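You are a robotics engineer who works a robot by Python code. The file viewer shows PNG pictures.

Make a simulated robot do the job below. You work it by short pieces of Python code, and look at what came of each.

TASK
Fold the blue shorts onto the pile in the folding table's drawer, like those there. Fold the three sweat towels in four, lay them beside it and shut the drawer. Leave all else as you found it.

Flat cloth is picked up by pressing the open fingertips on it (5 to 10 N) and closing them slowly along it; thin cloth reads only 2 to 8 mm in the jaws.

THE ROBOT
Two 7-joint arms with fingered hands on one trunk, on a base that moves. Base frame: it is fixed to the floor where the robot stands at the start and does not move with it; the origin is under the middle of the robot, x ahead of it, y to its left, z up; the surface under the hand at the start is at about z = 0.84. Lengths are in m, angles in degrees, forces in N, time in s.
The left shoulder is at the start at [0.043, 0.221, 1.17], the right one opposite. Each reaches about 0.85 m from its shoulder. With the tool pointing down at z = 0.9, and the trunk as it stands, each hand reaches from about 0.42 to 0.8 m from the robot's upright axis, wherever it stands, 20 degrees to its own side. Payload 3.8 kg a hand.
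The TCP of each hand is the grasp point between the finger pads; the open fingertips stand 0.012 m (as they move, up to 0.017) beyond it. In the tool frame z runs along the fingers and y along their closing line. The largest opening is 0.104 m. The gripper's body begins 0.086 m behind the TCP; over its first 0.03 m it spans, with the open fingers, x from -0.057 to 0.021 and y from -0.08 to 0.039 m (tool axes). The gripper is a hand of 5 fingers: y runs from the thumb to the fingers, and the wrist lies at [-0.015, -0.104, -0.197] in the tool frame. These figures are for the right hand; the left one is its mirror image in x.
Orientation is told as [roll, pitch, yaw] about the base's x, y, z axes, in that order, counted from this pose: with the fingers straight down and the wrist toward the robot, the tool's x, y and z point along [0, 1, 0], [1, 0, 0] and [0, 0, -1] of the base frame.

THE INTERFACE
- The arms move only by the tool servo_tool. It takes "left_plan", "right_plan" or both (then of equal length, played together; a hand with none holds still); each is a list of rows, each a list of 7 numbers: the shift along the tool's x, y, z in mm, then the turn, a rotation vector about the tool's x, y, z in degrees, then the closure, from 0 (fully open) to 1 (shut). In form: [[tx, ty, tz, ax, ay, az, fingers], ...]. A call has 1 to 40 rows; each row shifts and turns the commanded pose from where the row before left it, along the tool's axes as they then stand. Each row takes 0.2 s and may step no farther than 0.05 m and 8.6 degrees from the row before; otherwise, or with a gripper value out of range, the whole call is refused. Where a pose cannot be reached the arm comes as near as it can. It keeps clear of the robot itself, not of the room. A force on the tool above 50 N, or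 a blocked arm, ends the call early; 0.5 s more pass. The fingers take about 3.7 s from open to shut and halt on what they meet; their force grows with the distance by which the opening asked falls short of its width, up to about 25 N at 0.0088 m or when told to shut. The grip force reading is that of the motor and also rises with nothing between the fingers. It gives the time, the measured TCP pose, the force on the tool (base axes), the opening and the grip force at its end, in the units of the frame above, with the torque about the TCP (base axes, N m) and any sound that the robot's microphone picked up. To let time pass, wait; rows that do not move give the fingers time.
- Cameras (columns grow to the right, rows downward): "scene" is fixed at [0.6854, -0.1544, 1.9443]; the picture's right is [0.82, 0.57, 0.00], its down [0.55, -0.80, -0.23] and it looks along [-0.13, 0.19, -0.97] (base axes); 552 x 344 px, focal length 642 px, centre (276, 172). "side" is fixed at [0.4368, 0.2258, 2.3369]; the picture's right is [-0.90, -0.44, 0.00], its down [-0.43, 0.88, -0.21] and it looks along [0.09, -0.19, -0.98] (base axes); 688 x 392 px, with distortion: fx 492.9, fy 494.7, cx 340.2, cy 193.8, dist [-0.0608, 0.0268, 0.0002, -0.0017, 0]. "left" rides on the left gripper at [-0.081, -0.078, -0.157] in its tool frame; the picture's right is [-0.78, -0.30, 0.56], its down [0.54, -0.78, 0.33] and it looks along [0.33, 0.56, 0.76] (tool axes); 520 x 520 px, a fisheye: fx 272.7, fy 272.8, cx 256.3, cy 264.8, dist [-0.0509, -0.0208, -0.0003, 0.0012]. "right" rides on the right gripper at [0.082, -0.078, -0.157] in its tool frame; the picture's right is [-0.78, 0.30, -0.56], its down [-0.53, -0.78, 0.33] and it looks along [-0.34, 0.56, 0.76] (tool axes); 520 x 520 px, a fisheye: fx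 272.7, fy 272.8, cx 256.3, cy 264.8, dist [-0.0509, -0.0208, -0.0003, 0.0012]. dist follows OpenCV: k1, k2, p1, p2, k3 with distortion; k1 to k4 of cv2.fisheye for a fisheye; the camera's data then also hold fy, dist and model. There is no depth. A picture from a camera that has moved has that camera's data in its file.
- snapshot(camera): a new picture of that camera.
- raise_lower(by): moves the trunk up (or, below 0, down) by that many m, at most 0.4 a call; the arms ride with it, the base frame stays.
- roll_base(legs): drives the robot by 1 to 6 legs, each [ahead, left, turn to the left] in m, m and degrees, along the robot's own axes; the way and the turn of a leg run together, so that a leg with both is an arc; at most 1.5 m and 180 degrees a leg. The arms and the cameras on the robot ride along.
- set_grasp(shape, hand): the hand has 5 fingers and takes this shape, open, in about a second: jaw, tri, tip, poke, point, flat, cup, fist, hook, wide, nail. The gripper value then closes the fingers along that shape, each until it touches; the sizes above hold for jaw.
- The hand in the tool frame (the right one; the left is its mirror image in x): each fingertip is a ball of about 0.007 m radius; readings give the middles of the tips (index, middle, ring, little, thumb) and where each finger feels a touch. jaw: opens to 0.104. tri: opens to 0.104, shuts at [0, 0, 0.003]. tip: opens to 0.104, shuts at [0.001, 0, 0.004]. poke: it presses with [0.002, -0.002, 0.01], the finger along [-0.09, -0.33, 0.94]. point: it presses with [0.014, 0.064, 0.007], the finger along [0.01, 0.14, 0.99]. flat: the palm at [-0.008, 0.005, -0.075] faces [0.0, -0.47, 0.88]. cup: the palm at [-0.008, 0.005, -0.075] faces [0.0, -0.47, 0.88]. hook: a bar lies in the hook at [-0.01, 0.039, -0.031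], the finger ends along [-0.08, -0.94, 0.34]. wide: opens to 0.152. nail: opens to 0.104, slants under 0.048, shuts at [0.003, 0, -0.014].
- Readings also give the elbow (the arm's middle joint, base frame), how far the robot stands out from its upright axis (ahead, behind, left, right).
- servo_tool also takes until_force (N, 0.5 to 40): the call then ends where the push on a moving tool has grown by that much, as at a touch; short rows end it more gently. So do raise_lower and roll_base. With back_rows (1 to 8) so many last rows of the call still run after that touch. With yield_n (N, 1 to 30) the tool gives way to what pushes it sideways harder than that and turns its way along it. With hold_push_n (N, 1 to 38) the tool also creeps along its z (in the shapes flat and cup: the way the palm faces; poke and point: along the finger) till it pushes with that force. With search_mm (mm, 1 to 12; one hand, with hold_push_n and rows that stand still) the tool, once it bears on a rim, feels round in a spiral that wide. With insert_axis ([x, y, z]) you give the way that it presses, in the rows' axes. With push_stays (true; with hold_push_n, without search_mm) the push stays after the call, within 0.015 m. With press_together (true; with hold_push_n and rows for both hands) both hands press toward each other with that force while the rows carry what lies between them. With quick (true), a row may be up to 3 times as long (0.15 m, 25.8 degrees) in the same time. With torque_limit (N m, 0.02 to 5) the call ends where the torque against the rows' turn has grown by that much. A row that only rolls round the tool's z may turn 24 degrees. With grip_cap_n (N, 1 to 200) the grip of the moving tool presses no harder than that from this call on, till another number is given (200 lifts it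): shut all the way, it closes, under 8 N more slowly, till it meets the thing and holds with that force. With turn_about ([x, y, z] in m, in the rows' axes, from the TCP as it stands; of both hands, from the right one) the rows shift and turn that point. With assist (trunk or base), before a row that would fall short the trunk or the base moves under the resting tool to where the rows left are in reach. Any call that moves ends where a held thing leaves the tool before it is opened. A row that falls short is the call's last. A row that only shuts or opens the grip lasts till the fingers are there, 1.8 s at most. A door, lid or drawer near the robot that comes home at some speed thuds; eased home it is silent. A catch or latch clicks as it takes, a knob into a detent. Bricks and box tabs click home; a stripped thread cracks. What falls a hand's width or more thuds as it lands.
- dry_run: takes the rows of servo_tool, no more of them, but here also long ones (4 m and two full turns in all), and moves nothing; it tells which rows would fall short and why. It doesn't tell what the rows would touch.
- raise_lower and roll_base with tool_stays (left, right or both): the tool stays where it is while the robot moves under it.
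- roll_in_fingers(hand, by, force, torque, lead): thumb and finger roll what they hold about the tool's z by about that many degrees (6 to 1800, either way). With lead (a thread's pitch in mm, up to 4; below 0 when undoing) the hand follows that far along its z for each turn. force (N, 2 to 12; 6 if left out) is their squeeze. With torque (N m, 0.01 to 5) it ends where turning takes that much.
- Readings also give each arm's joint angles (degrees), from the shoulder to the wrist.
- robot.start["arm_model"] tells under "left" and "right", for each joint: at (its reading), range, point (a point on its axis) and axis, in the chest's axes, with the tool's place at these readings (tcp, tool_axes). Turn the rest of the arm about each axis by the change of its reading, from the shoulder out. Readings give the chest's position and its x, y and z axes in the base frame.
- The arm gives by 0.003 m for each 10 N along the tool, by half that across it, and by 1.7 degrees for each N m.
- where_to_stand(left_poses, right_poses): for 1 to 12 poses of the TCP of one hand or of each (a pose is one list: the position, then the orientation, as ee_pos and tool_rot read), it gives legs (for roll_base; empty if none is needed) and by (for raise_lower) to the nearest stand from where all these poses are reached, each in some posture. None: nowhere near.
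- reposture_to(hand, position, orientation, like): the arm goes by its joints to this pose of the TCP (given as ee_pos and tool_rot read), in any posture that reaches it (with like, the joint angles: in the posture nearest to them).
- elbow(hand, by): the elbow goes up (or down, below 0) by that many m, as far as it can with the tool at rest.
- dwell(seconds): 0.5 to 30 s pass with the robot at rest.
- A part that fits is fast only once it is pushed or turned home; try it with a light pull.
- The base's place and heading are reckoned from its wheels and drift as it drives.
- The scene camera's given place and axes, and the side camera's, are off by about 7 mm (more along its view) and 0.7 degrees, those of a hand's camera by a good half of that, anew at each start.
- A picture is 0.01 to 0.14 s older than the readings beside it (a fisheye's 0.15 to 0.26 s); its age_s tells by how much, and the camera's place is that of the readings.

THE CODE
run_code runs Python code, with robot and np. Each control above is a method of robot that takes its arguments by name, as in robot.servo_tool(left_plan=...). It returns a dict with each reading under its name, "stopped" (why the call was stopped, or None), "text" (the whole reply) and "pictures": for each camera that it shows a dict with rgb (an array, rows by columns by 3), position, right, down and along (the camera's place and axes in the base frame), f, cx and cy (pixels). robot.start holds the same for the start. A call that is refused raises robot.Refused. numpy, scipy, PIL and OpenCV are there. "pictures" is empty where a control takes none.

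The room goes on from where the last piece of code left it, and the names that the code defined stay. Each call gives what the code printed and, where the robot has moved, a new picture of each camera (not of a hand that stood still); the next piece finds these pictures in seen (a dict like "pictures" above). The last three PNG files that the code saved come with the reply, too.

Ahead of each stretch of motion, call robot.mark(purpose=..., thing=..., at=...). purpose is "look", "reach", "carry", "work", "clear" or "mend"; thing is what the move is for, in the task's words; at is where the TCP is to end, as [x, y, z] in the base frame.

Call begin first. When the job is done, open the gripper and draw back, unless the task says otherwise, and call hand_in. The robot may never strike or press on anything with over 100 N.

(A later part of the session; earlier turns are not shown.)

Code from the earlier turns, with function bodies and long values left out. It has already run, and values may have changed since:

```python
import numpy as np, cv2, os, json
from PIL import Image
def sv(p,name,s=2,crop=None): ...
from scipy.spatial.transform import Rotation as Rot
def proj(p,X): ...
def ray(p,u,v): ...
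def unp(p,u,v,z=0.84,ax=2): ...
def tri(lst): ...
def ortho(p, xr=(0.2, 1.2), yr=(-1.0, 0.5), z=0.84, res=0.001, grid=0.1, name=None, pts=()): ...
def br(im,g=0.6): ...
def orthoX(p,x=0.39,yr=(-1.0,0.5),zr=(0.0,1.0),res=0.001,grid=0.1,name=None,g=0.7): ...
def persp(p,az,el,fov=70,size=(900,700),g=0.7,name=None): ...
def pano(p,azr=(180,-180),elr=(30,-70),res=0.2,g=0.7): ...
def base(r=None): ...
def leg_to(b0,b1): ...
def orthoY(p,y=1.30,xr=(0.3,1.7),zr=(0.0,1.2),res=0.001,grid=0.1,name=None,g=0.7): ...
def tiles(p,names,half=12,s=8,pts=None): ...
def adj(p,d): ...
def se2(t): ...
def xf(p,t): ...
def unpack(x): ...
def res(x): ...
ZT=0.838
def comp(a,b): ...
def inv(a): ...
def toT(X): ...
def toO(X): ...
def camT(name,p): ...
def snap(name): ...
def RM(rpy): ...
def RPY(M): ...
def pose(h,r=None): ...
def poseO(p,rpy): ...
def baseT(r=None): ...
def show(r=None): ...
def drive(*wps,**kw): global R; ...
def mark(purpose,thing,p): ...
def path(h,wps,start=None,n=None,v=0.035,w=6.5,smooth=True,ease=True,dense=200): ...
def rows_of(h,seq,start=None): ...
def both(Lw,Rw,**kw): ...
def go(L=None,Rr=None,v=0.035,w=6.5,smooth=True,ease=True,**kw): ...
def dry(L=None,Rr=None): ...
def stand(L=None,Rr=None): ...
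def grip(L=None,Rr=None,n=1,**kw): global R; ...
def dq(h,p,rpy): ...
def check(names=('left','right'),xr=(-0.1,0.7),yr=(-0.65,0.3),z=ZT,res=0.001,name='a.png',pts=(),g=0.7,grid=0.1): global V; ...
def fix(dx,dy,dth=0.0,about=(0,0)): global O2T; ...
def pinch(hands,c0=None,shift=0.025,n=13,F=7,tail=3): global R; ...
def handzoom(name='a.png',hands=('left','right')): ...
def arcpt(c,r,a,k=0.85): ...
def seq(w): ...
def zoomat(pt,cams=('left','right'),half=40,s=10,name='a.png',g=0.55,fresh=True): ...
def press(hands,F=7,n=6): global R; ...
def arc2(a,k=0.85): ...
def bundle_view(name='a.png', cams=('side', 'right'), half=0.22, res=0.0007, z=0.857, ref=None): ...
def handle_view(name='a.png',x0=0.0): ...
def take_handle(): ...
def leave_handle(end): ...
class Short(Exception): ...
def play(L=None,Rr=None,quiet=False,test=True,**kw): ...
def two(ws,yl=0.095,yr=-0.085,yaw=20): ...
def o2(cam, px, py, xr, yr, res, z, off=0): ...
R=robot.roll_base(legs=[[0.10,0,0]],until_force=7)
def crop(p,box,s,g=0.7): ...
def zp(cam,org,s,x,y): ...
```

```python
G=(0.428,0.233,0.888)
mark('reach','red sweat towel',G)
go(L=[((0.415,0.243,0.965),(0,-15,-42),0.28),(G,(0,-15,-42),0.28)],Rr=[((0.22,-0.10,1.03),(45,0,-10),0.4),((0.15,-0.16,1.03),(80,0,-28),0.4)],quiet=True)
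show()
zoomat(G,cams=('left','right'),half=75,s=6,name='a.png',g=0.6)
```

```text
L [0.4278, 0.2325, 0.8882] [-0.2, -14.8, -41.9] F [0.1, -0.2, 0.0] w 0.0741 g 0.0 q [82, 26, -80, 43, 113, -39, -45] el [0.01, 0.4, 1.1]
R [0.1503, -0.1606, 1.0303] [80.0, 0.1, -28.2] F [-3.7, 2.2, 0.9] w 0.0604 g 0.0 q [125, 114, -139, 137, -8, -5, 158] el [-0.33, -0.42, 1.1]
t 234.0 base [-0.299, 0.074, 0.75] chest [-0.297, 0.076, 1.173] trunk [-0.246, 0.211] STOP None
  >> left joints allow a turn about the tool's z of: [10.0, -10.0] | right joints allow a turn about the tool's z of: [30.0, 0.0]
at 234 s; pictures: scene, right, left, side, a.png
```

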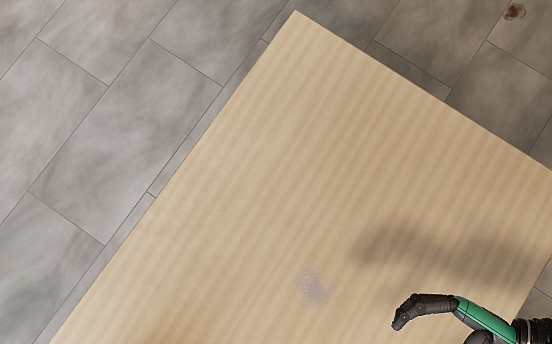

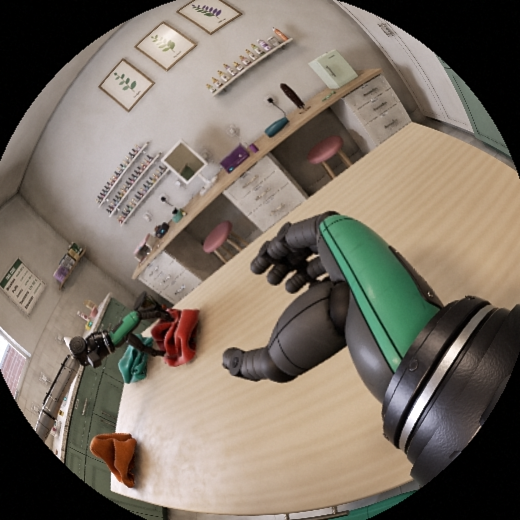

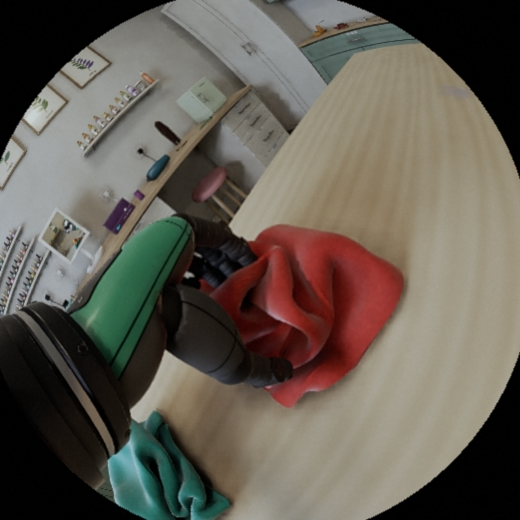

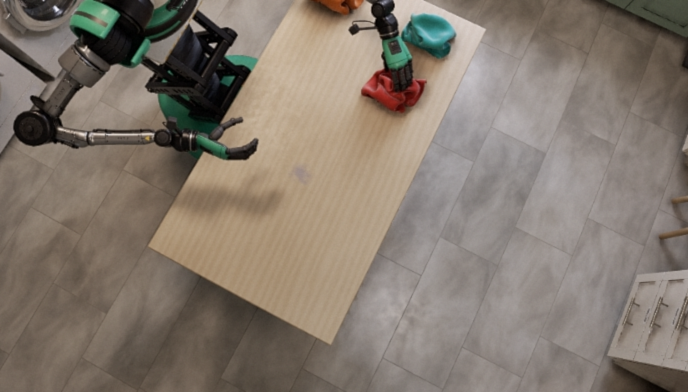

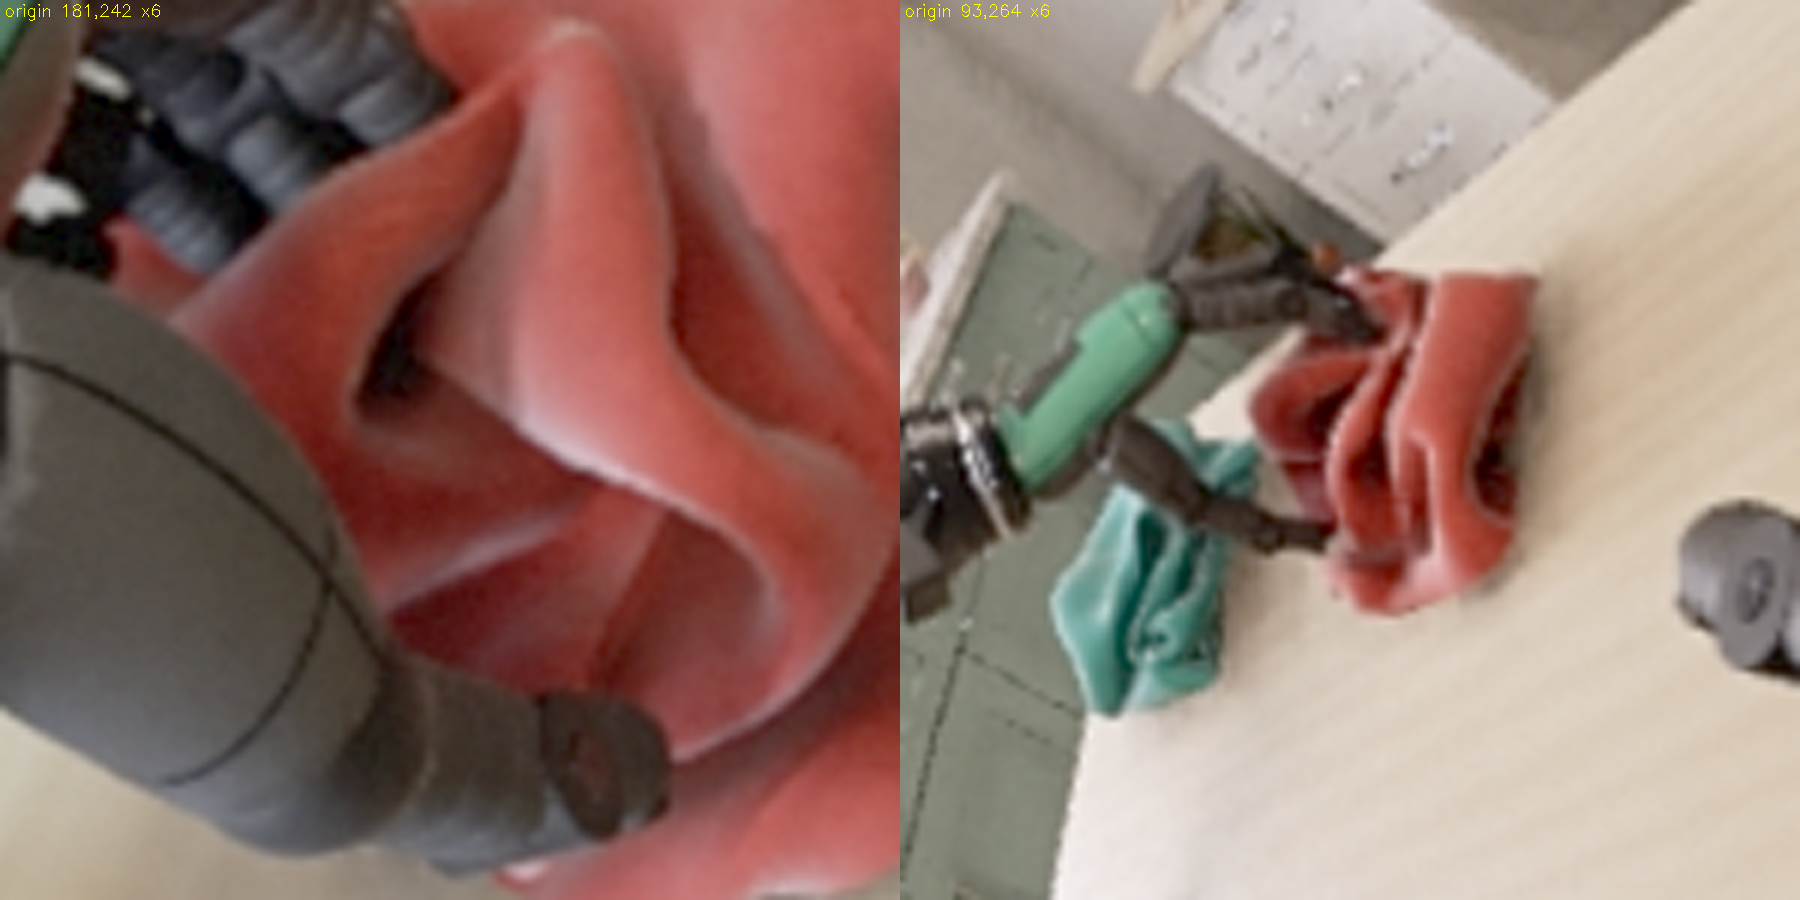

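```python
G2=(0.428,0.232,0.879)
play(seq([((0.428,0.232,0.884),(0,-15,-42),0.34),(G2,(0,-15,-42),0.42)]+[(G2,(0,-15,-42),c) for c in np.linspace(0.5,1,8)]+[(G2,(0,-15,-42),1)]*3))
print(R['left_fingertips'])
mark('work','red sweat towel',(0.27,0.08,1.30))
go(L=[((0.41,0.215,1.0),(0,-18,-40),1),((0.27,0.08,1.30),(0,-35,-30),1)],quiet=True)
show()
p=snap('right'); persp(p,50,5,fov=100,size=(900,900),name='a.png')
```

```text
L [0.4284, 0.2315, 0.8793] [0.2, -15.4, -42.1] F [0.3, -0.5, 0.2] w 0.0084 g 25.3 q [81, 26, -80, 42, 113, -38, -46] el [0.0, 0.4, 1.1]
R [0.1504, -0.1608, 1.0302] [80.0, 0.1, -28.2] F [-3.7, 2.2, 1.1] w 0.0604 g 0.1 q [125, 114, -139, 137, -8, -5, 158] el [-0.33, -0.42, 1.1]
t 238.2 base [-0.299, 0.074, 0.75] chest [-0.297, 0.076, 1.173] trunk [-0.246, 0.211] STOP None
  >> left_mean force: [-0.26, 0.28, 0.11] | right_mean force: [3.62, -2.44, 0.86] | left joints allow a turn about the tool's z of: [10.0, -10.0]
[[-0.0061, 0.0138, 0.0053], [0.0096, 0.0119, 0.0026], [0.0275, 0.0066, 0.0], [0.0414, 0.009, -0.0126], [-0.0013, -0.004, -0.0001]]
L [0.2712, 0.0807, 1.2995] [0.0, -34.9, -30.3] F [0.1, 0.1, -0.7] w 0.0061 g 24.6 q [128, 39, -88, 99, 73, -48, 46] el [-0.05, 0.46, 1.3]
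R [0.1504, -0.1608, 1.0302] [80.0, 0.1, -28.2] F [-4.0, 2.3, 0.8] w 0.0604 g 0.0 q [125, 114, -139, 137, -8, -5, 158] el [-0.33, -0.42, 1.1]
t 242.7 base [-0.299, 0.074, 0.75] chest [-0.297, 0.076, 1.173] trunk [-0.246, 0.211] STOP None
  >> left joints allow a turn about the tool's z of: [110.0, -140.0]
at 243 s; pictures: scene, left, side, a.png
```

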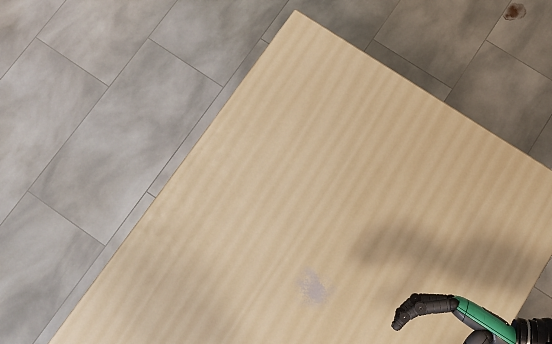

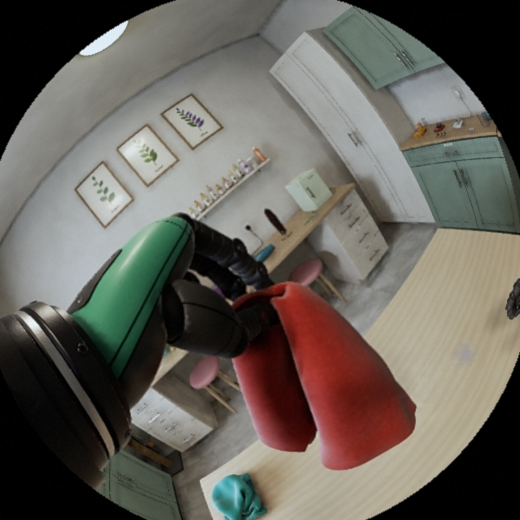

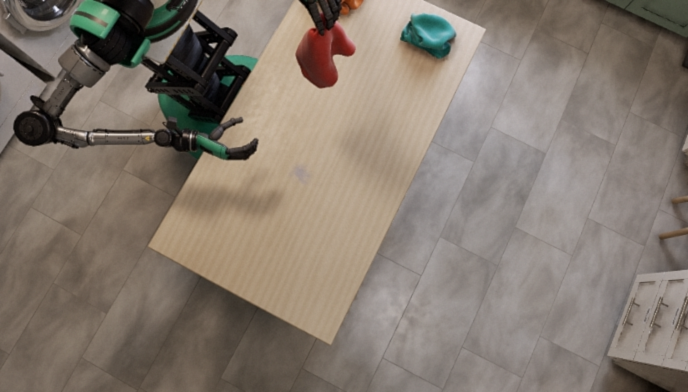

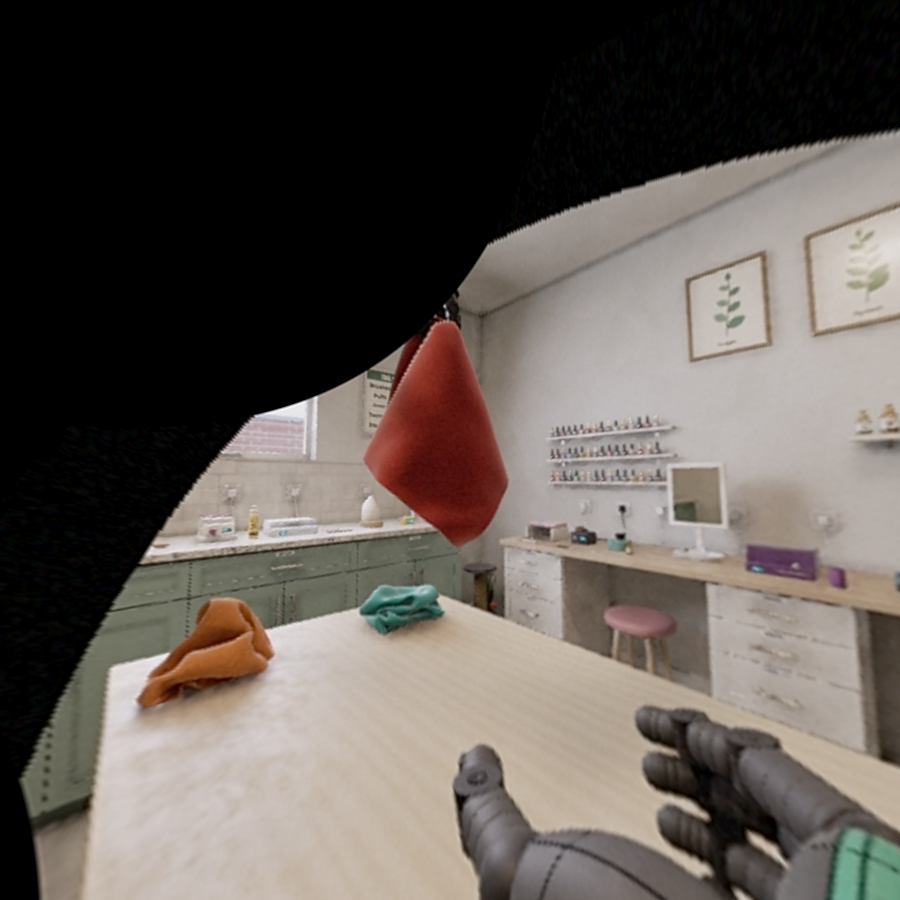

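```python
V={n:snap(n) for n in ('left','right','side')}
persp(V['right'],50,2,fov=42,size=(900,900),name='a.png',g=0.6)
zoomat((0.27,0.08,1.17),cams=(V['left'],),half=120,s=4,name='b.png',g=0.55)
zoomat((0.27,0.08,1.17),cams=(V['side'],),half=50,s=9,name='c.png',g=0.55)
print(V['right']['position'],V['left']['position'],V['side']['position'])
```

```text
[ 0.01478244 -0.24782241  1.13804084] [0.09725218 0.08697173 1.38479418] [ 0.58531387 -0.45391954  2.33254355]
at 245 s; pictures: a.png, b.png, c.png
```

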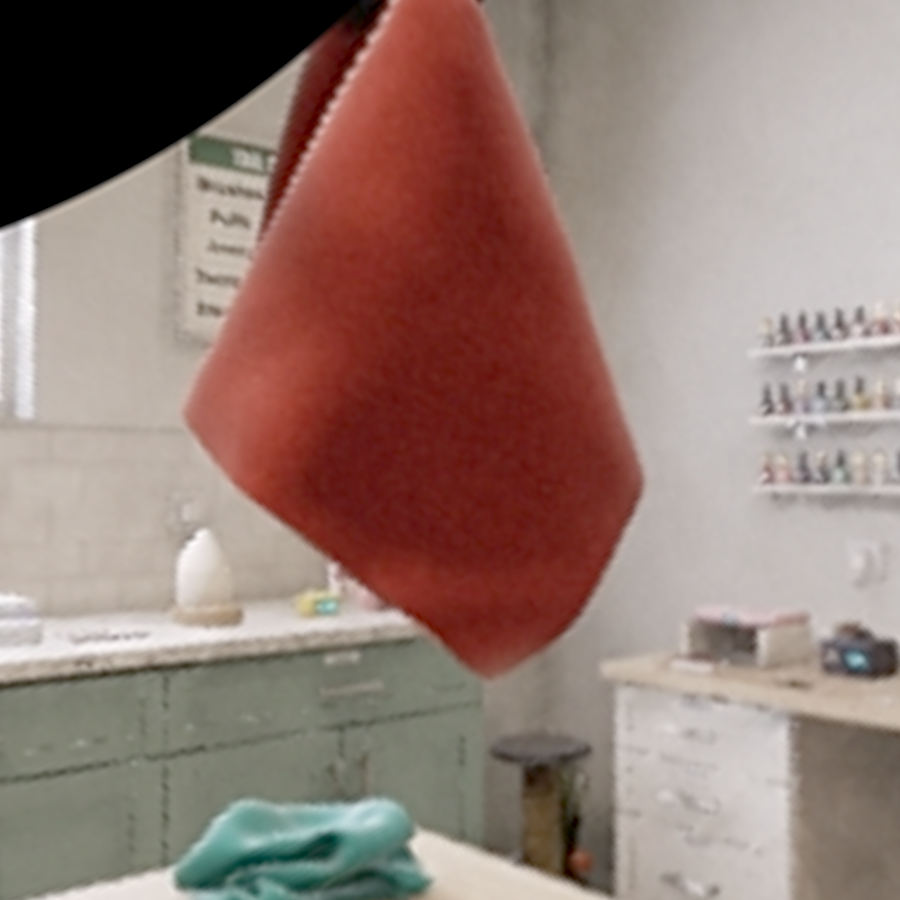

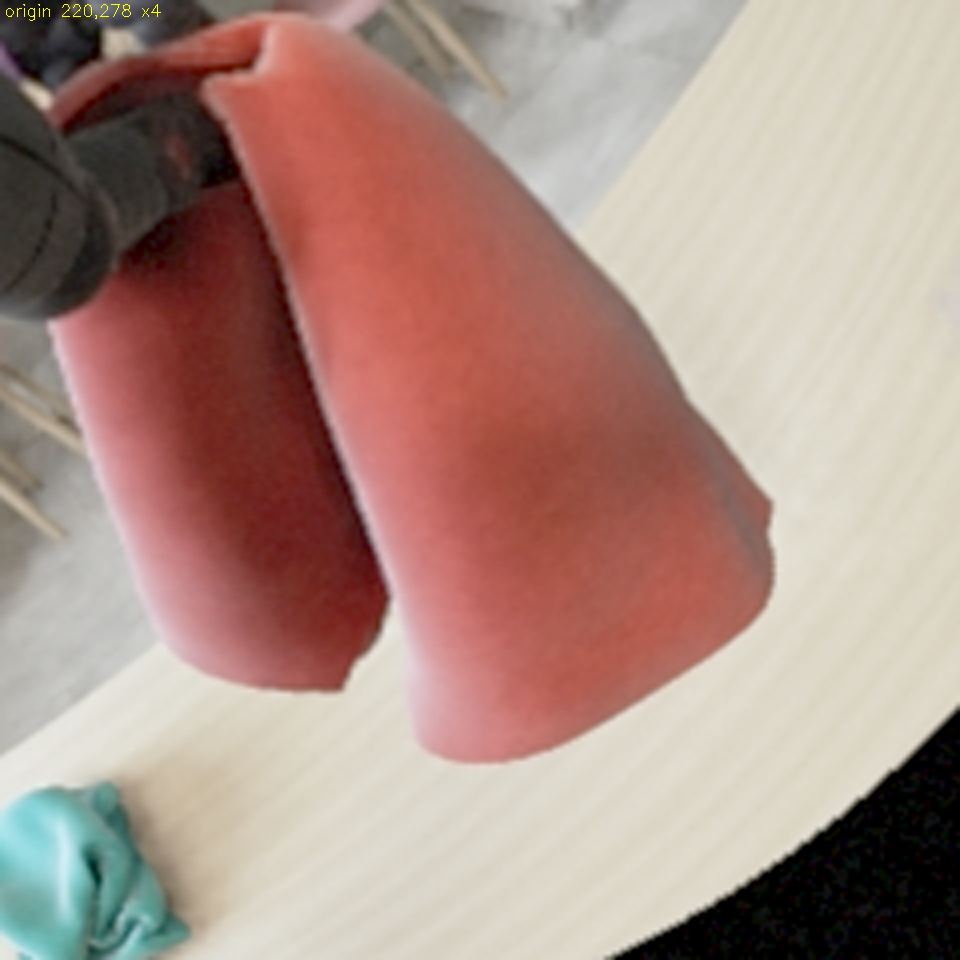

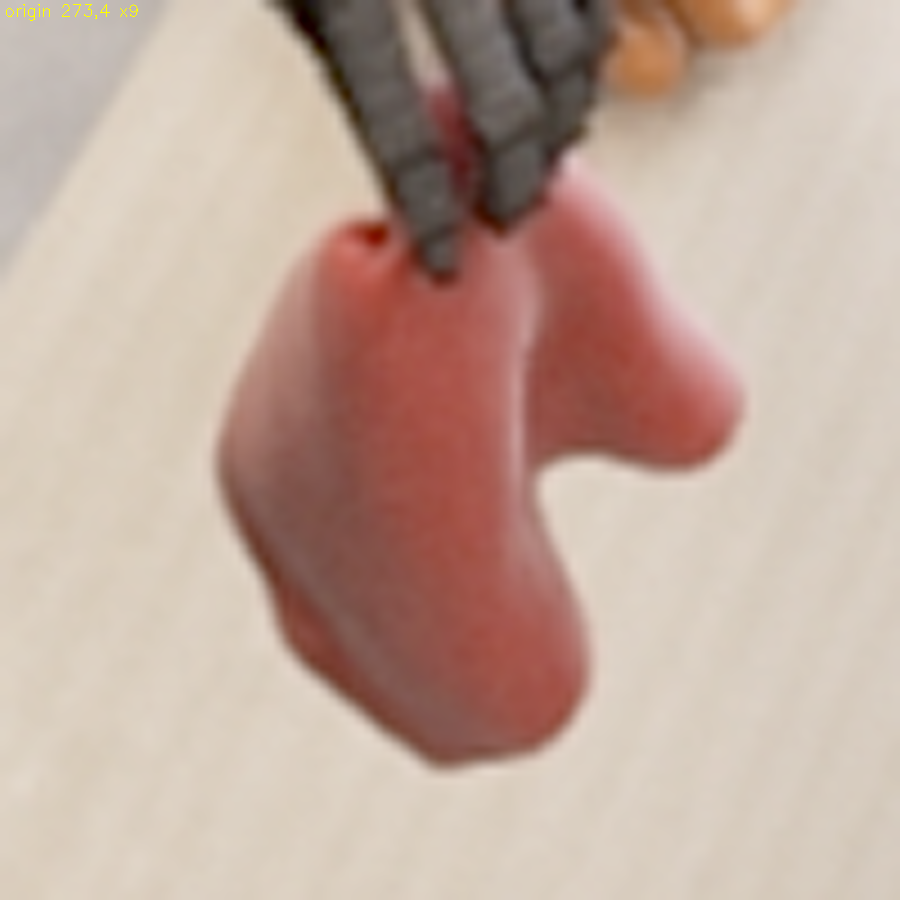

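```python
def pp(p,az,el,fov,size,x,y):
    az=np.radians(az); el=np.radians(el)
    f=np.array([np.cos(az)*np.cos(el),np.sin(az)*np.cos(el),np.sin(el)]); r=np.array([np.sin(az),-np.cos(az),0]); d=np.cross(f,r)
    W,H=size; F=W/2/np.tan(np.radians(fov/2))
    u,v=proj(p,np.array(p['position'])+f+(x-W/2)/F*r+(y-H/2)/F*d); return (p,u,v)
A=lambda x,y:pp(V['right'],50,2,42,(900,900),x,y)
B=lambda x,y:zp(V['left'],(220,278),4,x,y)
C=lambda x,y:zp(V['side'],(273,4),9,x,y)
print(tri([A(488,678),B(772,502)]),tri([A(488,678),B(772,502),C(440,767)]))
print('left lobe',tri([A(186,412),B(440,757)]),tri([A(186,412),C(222,450)]))
print('right lobe',tri([A(642,480),C(575,700)]),tri([A(580,612),C(520,755)]))
for z in (1.05,1.08,1.11,1.14): print(z,unp(*B(343,689),z).round(3),unp(*C(720,440),z).round(3))
```

```text
(array([0.24904794, 0.02354471, 1.07796135]), [5.577530363959924, 5.258190464142715]) (array([0.2676632 , 0.03070509, 1.06798267]), [7.430403743863843, 13.216858014166194, 6.779939428459089])
left lobe (array([0.21417763, 0.13399295, 1.16718896]), [1.5103858460642436, 2.129272707711711]) (array([0.19111056, 0.06566171, 1.15543032]), [9.428437422792722, 5.679288518644211])
right lobe (array([0.33381468, 0.03405026, 1.14452534]), [3.8674311569886, 2.4412438977827127]) (array([0.31246266, 0.03634075, 1.09590675]), [0.14703473323917454, 0.08700684179898964])
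1.05 [0.336 0.169 1.05 ] [0.309 0.179 1.05 ]
1.08 [0.315 0.161 1.08 ] [0.316 0.164 1.08 ]
1.11 [0.293 0.154 1.11 ] [0.322 0.149 1.11 ]
1.14 [0.272 0.147 1.14 ] [0.329 0.135 1.14 ]
at 245 s; pictures: none, as the robot has not moved
```

```python
print(tri([A(580,612),B(772,502)]),tri([A(580,612),B(772,502),C(440,767)]))
V2={n:snap(n) for n in ('left','right','side')}
print([float(np.abs(V2[n]['rgb'].astype(int)-V[n]['rgb']).mean()) for n in V])
def epi(src,dsts,zs=None,ts=np.arange(0.25,0.55,0.02),name='a.png',g=0.55):
    p,u,v=src; d=ray(p,u,v); d=d/np.linalg.norm(d); X=np.array(p['position'])+ts[:,None]*d
    ims=[]
    for q,org,half,s in dsts:
        pad=cv2.copyMakeBorder(q['rgb'],300,300,300,300,cv2.BORDER_CONSTANT)
        t=cv2.resize(br(pad[org[1]+300:org[1]+300+2*half,org[0]+300:org[0]+300+2*half],g),None,fx=s,fy=s,interpolation=cv2.INTER_CUBIC)
        for x,tt in zip(X,ts):
            uv=(proj(q,x)-org+0.5)*s-0.5; cv2.circle(t,tuple(int(a) for a in uv),3,(0,0,255),-1); cv2.putText(t,'%.2f'%tt,(int(uv[0])+5,int(uv[1])),0,0.4,(0,0,255),1)
        ims.append(cv2.resize(t,(900,900)))
    Image.fromarray(np.hstack(ims)).save(name); return dict(zip(ts.round(2),X.round(3).tolist()))
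print(epi(A(488,678),[(V['left'],(220,278),120,4),(V['side'],(273,4),50,9)]))
```

```text
(array([0.25680881, 0.01363788, 1.09122804]), [18.815256584870063, 18.26583595579931]) (array([0.27404797, 0.02163644, 1.08389671]), [16.605007292349068, 21.448727914037057, 6.1772202340709725])
[14.57089127218935, 8.071400394477317, 1.2814020230185097]
{np.float64(0.25): [0.18, -0.064, 1.099], np.float64(0.27): [0.193, -0.049, 1.096], np.float64(0.29): [0.206, -0.034, 1.093], np.float64(0.31): [0.219, -0.02, 1.09], np.float64(0.33): [0.232, -0.005, 1.086], np.float64(0.35): [0.245, 0.01, 1.083], np.float64(0.37): [0.259, 0.024, 1.08], np.float64(0.39): [0.272, 0.039, 1.077], np.float64(0.41): [0.285, 0.054, 1.074], np.float64(0.43): [0.298, 0.069, 1.071], np.float64(0.45): [0.311, 0.083, 1.068], np.float64(0.47): [0.324, 0.098, 1.065], np.float64(0.49): [0.338, 0.113, 1.061], np.float64(0.51): [0.351, 0.127, 1.058], np.float64(0.53): [0.364, 0.142, 1.055], np.float64(0.55): [0.377, 0.157, 1.052]}
at 245 s; pictures: a.png
```

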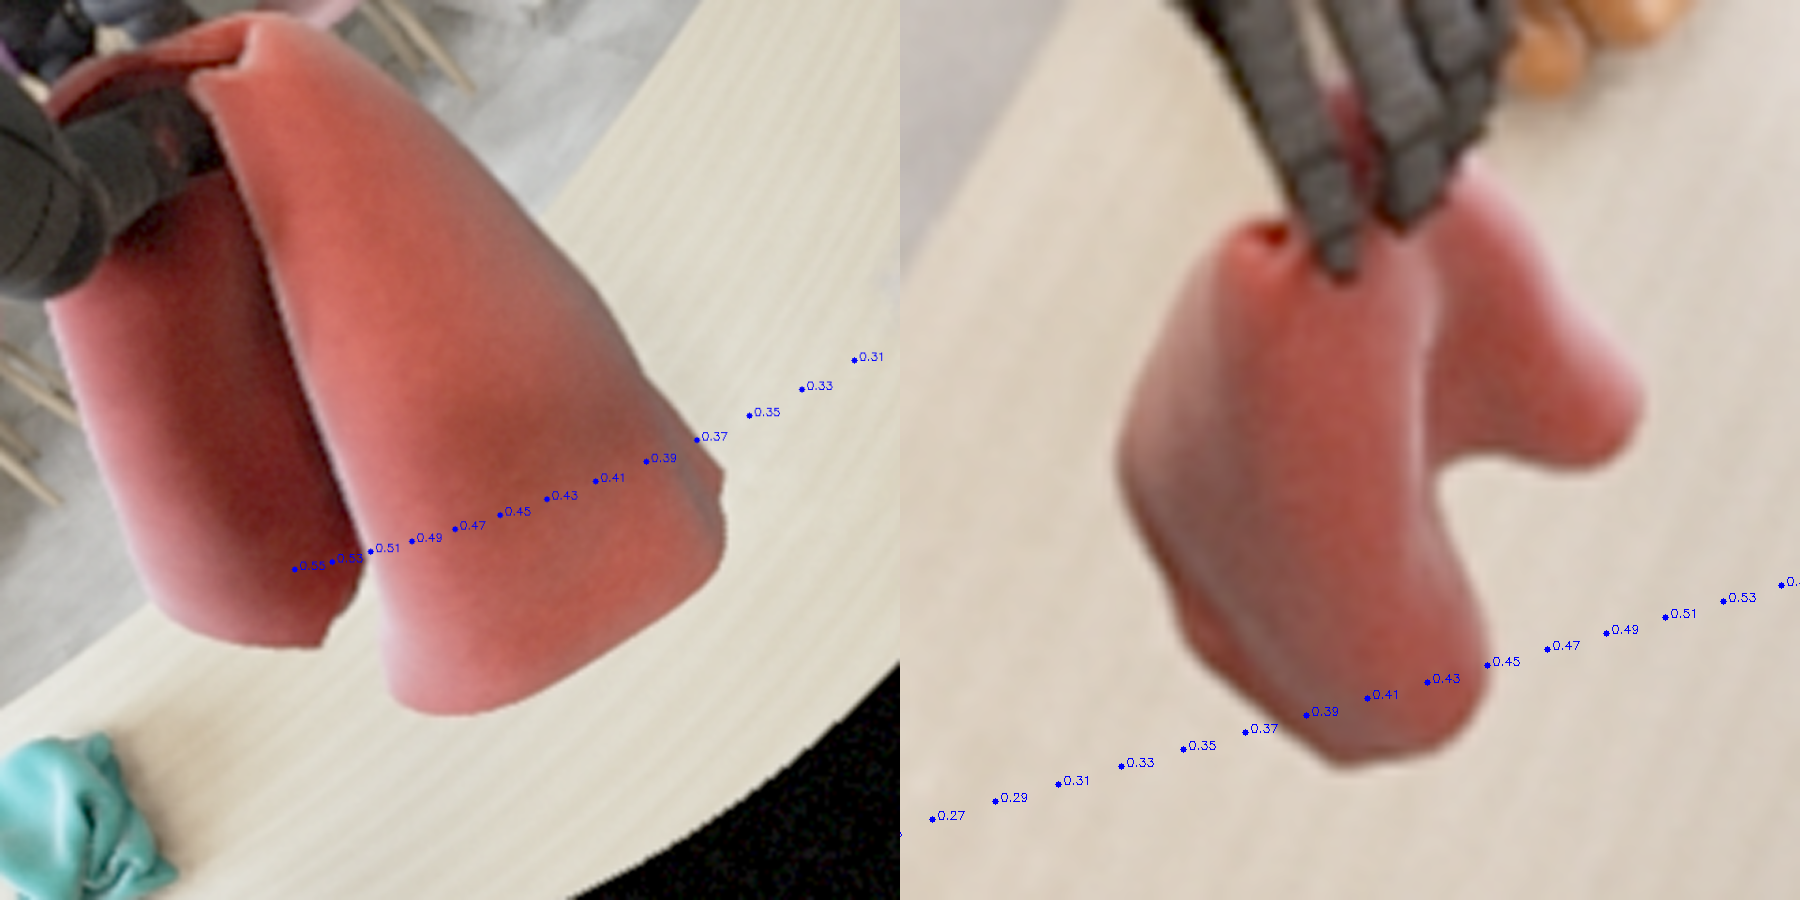

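```python
V={n:snap(n) for n in ('left','right','side')}
persp(V['right'],50,2,fov=42,size=(900,900),name='a.png',g=0.6)
zoomat((0.27,0.08,1.17),cams=(V['left'],),half=120,s=4,name='b.png',g=0.55)
print(V['left'].get('age_s'),proj(V['right'],pose('left')[0]), proj(V['side'],pose('left')[0]))
```

```text
0.164 [  9.57079188 227.85912735] [322.24654639  27.28938997]
at 245 s; pictures: a.png, b.png
```

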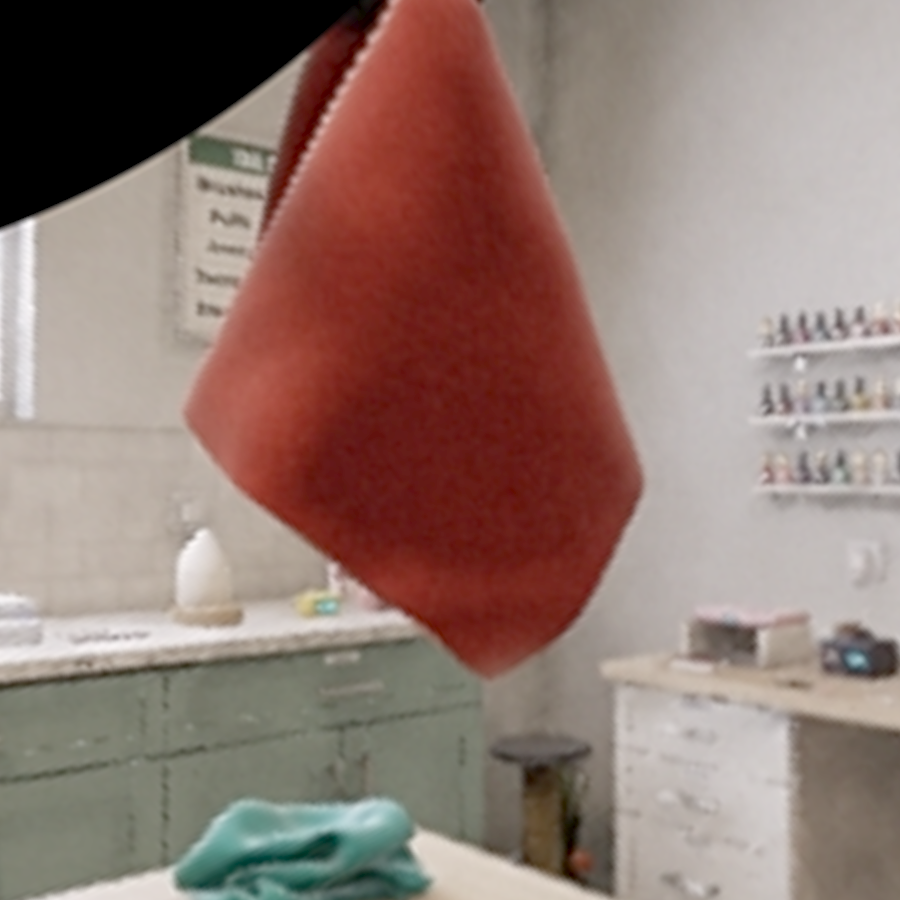

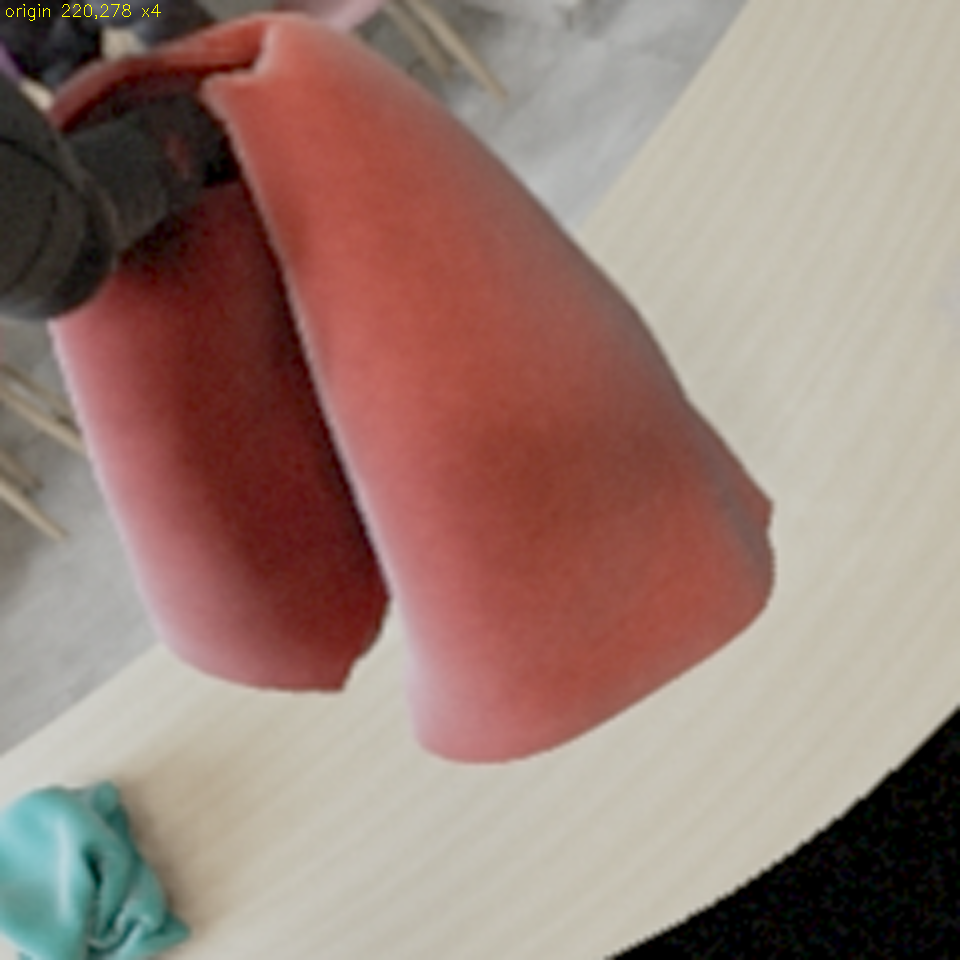

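```python
def edges(p,name=None,s=2,g=0.6,extra=()):
    im=cv2.resize(br(p['rgb'],g),None,fx=s,fy=s,interpolation=cv2.INTER_CUBIC)
    c=np.array([[0,-0.573],[0.626,-0.573],[0.626,0.573],[0,0.573],[0,-0.573]])
    for a,b in zip(c[:-1],c[1:]):
        for t in np.linspace(0,1,25):
            X=np.r_[a+(b-a)*t,ZT]; uv=(proj(p,X)+0.5)*s-0.5
            if np.abs(uv).max()<3000: cv2.circle(im,tuple(int(round(x)) for x in uv),2,(0,0,255),-1)
    for X in extra:
        uv=(proj(p,X)+0.5)*s-0.5
        if np.abs(uv).max()<3000: cv2.circle(im,tuple(int(round(x)) for x in uv),4,(0,255,0),1)
    if name: Image.fromarray(im).save(name)
    return im
def tips(h,r=None):
    r=r or R; p,M=pose(h,r); return p+np.array(r[h+'_fingertips'])@M.T
Image.fromarray(np.hstack([edges(V[h],extra=list(tips('left'))+list(tips('right'))) for h in ('left','right')])).save('a.png')
print(tri([B(772,502),C(440,767)]),tri([B(772,502),C(290,640)]),tri([A(488,678),C(290,640)]))
```

```text
(array([0.27099991, 0.03149388, 1.03887835]), [10.331003397976623, 5.2192745430351986]) (array([0.23355818, 0.03397572, 1.09968087]), [1.9121494431101964, 0.8220095355051892]) (array([0.24304046, 0.02773201, 1.08825481]), [11.042502071836552, 5.7899180678533675])
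at 245 s; pictures: none, as the robot has not moved
```

View a.png

```text
The path a.png is not an absolute path, it should start with `/`. Maybe you meant /a.png?
```

```python
import os; print(os.getcwd())
Image.fromarray(np.hstack([edges(V[h],extra=list(tips('left'))+list(tips('right'))) for h in ('left','right')])).save('b.png')
```

```text
/workdir/runs/start0
at 245 s; pictures: none, as the robot has not moved
```

```python
for h,n in (('left','a.png'),('right','b.png')): edges(V[h],name=n,extra=list(tips('left'))+list(tips('right')))
```

```text
at 245 s; pictures: a.png, b.png
```

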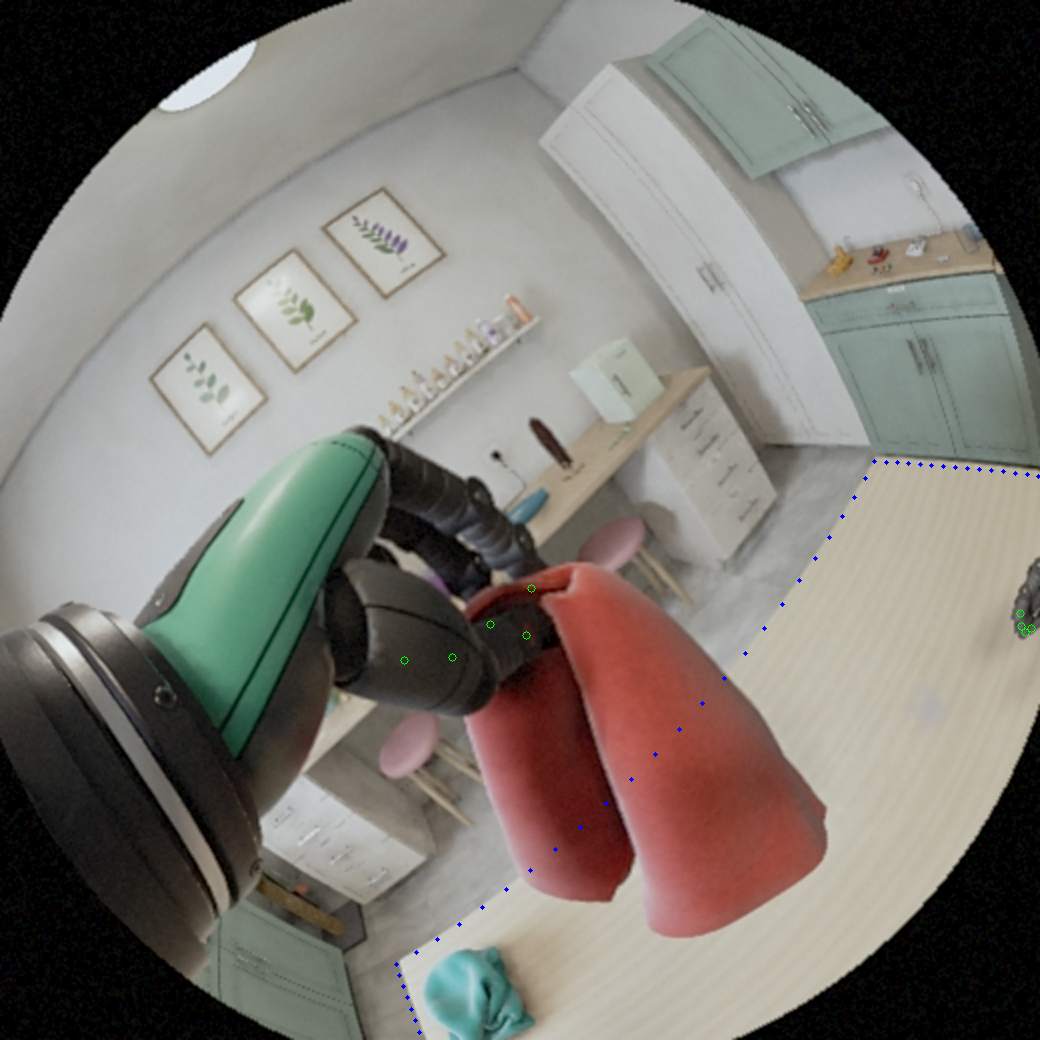

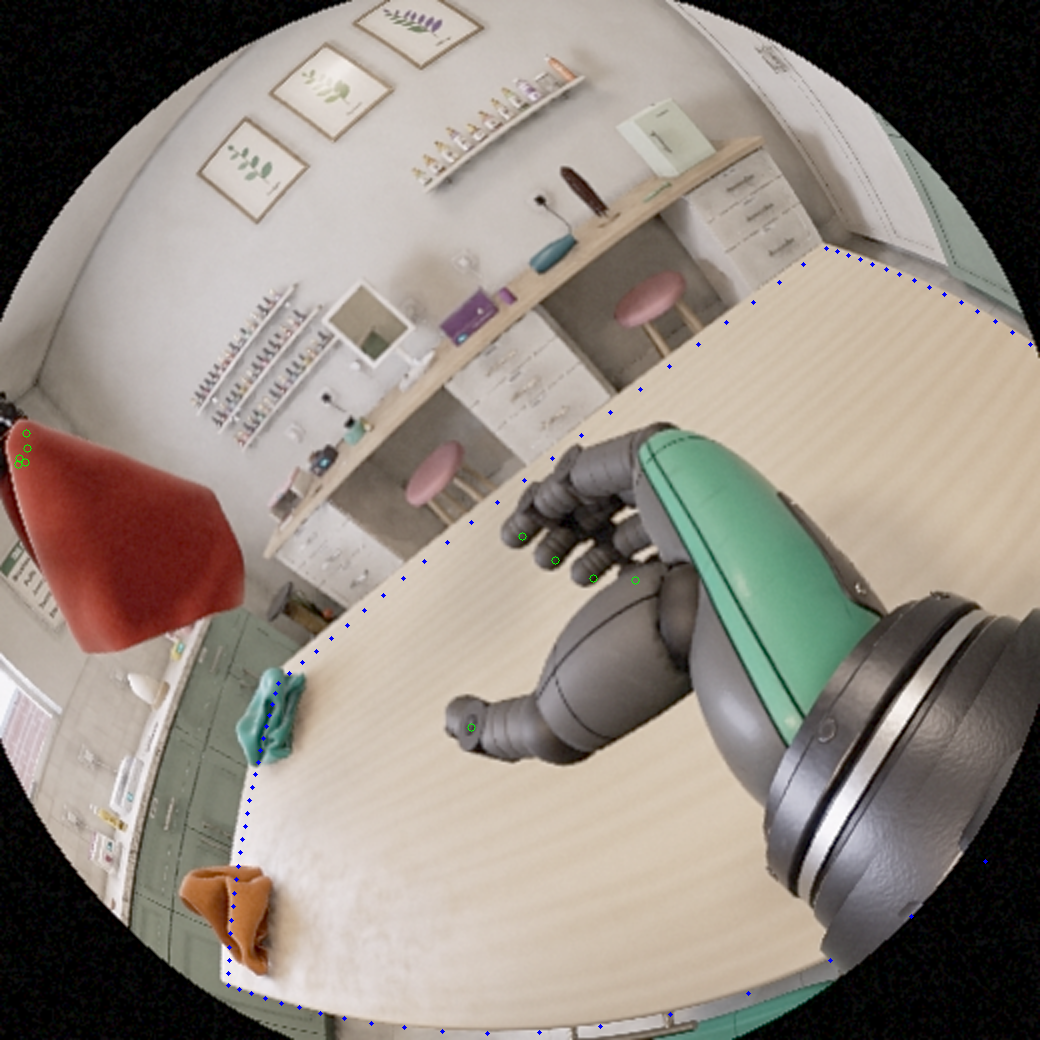

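```python
def rz(a): return Rot.from_euler('z',a,degrees=True).as_matrix()
pl=pose('left')[0]
LP=np.array([0.25,0.09,1.36]); 
cor=LP+rz(42)@(np.array([0.272,0.04,1.072])-pl); print(cor)
for rr in [(115,0,-48),(105,0,-48),(125,0,-48)]:
    M=RM(rr); g=cor+[0,0,0.018]; pre=g-0.055*M[:,2]
    a,b=both([(LP,(0,-35,12),1)],[(pre,rr,0.4),(g,rr,0.4)])
    print(rr,robot.dry_run(left_plan=rows_of('left',a),right_plan=rows_of('right',b))['text'][:600])
```

```text
[0.27781741 0.06032049 1.1325    ]
(115, 0, -48) right hand would fall short: row 2, 3, 4, 5, 6, 7, 8, 9, 10, 11 (row 2: joint 3, 7 at its end (1 is at the shoulder); short by 0.025 m and 4.0 degrees; another posture of the arm reaches the last pose; with assist the robot looks for a place from which the rows are in reach)
left fingertips at the last pose, as now bent (base frame): [[0.743, -0.309, 1.365], [0.75, -0.328, 1.364], [0.76, -0.345, 1.363], [0.768, -0.358, 1.374], [0.76, -0.312, 1.359]]
right fingertips at the last pose, as now bent (base frame): [[0.708, -0.258, 1.158], [0.702, -0.262, 1.142], [0.7, -0.265, 1.125], [0.702, -0.259
(105, 0, -48) right hand would fall short: row 2, 3, 4, 5, 6, 7, 8, 9, 10, 11 (row 2: joint 3, 7 at its end (1 is at the shoulder); short by 0.011 m and 2.0 degrees; another posture of the arm reaches the last pose; with assist the robot looks for a place from which the rows are in reach)
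left fingertips at the last pose, as now bent (base frame): [[0.743, -0.309, 1.365], [0.75, -0.328, 1.364], [0.76, -0.345, 1.363], [0.768, -0.358, 1.374], [0.76, -0.312, 1.359]]
right fingertips at the last pose, as now bent (base frame): [[0.707, -0.259, 1.157], [0.704, -0.262, 1.141], [0.703, -0.262, 1.123], [0.708, -0.2
(125, 0, -48) right hand would fall short: row 2, 3, 4, 5, 6, 7, 8, 9, 10, 11, 12 (row 2: joint 3, 7 at its end (1 is at the shoulder); short by 0.025 m and 5.0 degrees; another posture of the arm reaches the last pose; with assist the robot looks for a place from which the rows are in reach)
left fingertips at the last pose, as now bent (base frame): [[0.743, -0.309, 1.365], [0.75, -0.328, 1.363], [0.76, -0.345, 1.363], [0.767, -0.359, 1.374], [0.76, -0.312, 1.359]]
right fingertips at the last pose, as now bent (base frame): [[0.709, -0.257, 1.158], [0.702, -0.263, 1.144], [0.697, -0.267, 1.128], [0.696,
at 245 s; pictures: scene, side
```

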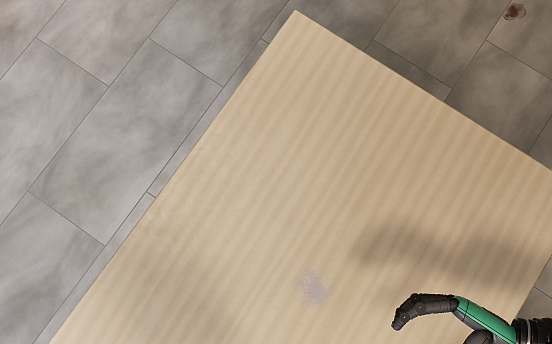

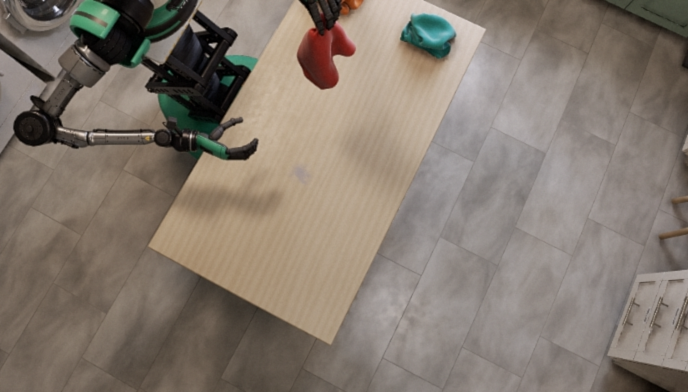

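```python
from scipy.optimize import least_squares
AM=robot.start['arm_model']
def chestT(r=None):
    r=r or R
    ks=[k for k in r if k.startswith('chest')]
    return ks
print(chestT(),[R[k] for k in chestT()])
def fk(h,q):
    m=AM[h]; Rm=np.eye(3); t=np.zeros(3); pts=[]
    for i in range(7):
        a=np.array(m['axis'][i]); a=a/np.linalg.norm(a); p=np.array(m['point'][i])
        pts.append(Rm@p+t)
        Ri=Rot.from_rotvec(a*np.radians(q[i]-m['at'][i])).as_matrix()
        t=t+Rm@(p-Ri@p); Rm=Rm@Ri
    return Rm@np.array(m['tcp'])+t, Rm@np.array(m['tool_axes']).T, np.array(pts)
print(AM['right']['range'],AM['right']['at'])
for h in ('left','right'):
    p,M,pts=fk(h,R[h+'_joint angles']); print(h,p,RPY(M),pts[3])
```

```text
['chest position', 'chest axes'] [[1.3063, -0.328, 1.1728], [[-0.9924, 0.0338, -0.1184], [-0.0341, -0.9994, 0.0001], [-0.1183, 0.0041, 0.993]]]
[[-66.0, 170.0], [-23.0, 147.0], [-147.0, 147.0], [2.0, 144.0], [-164.0, 164.0], [-115.0, 115.0], [-172.0, 172.0]] [53.78, 49.83, -42.43, 131.36, 42.76, -97.59, 56.96]
left [ 0.54849708 -0.00210326  0.19298464] [  4.69267299 -40.65402507 -33.87033132] [0.2321507  0.38275431 0.15173029]
right [ 0.45760298 -0.24116342 -0.08916045] [ 83.25132259  -5.825813   -28.96033478] [-0.03109938 -0.49531402 -0.07692523]
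at 245 s; pictures: none, as the robot has not moved
```

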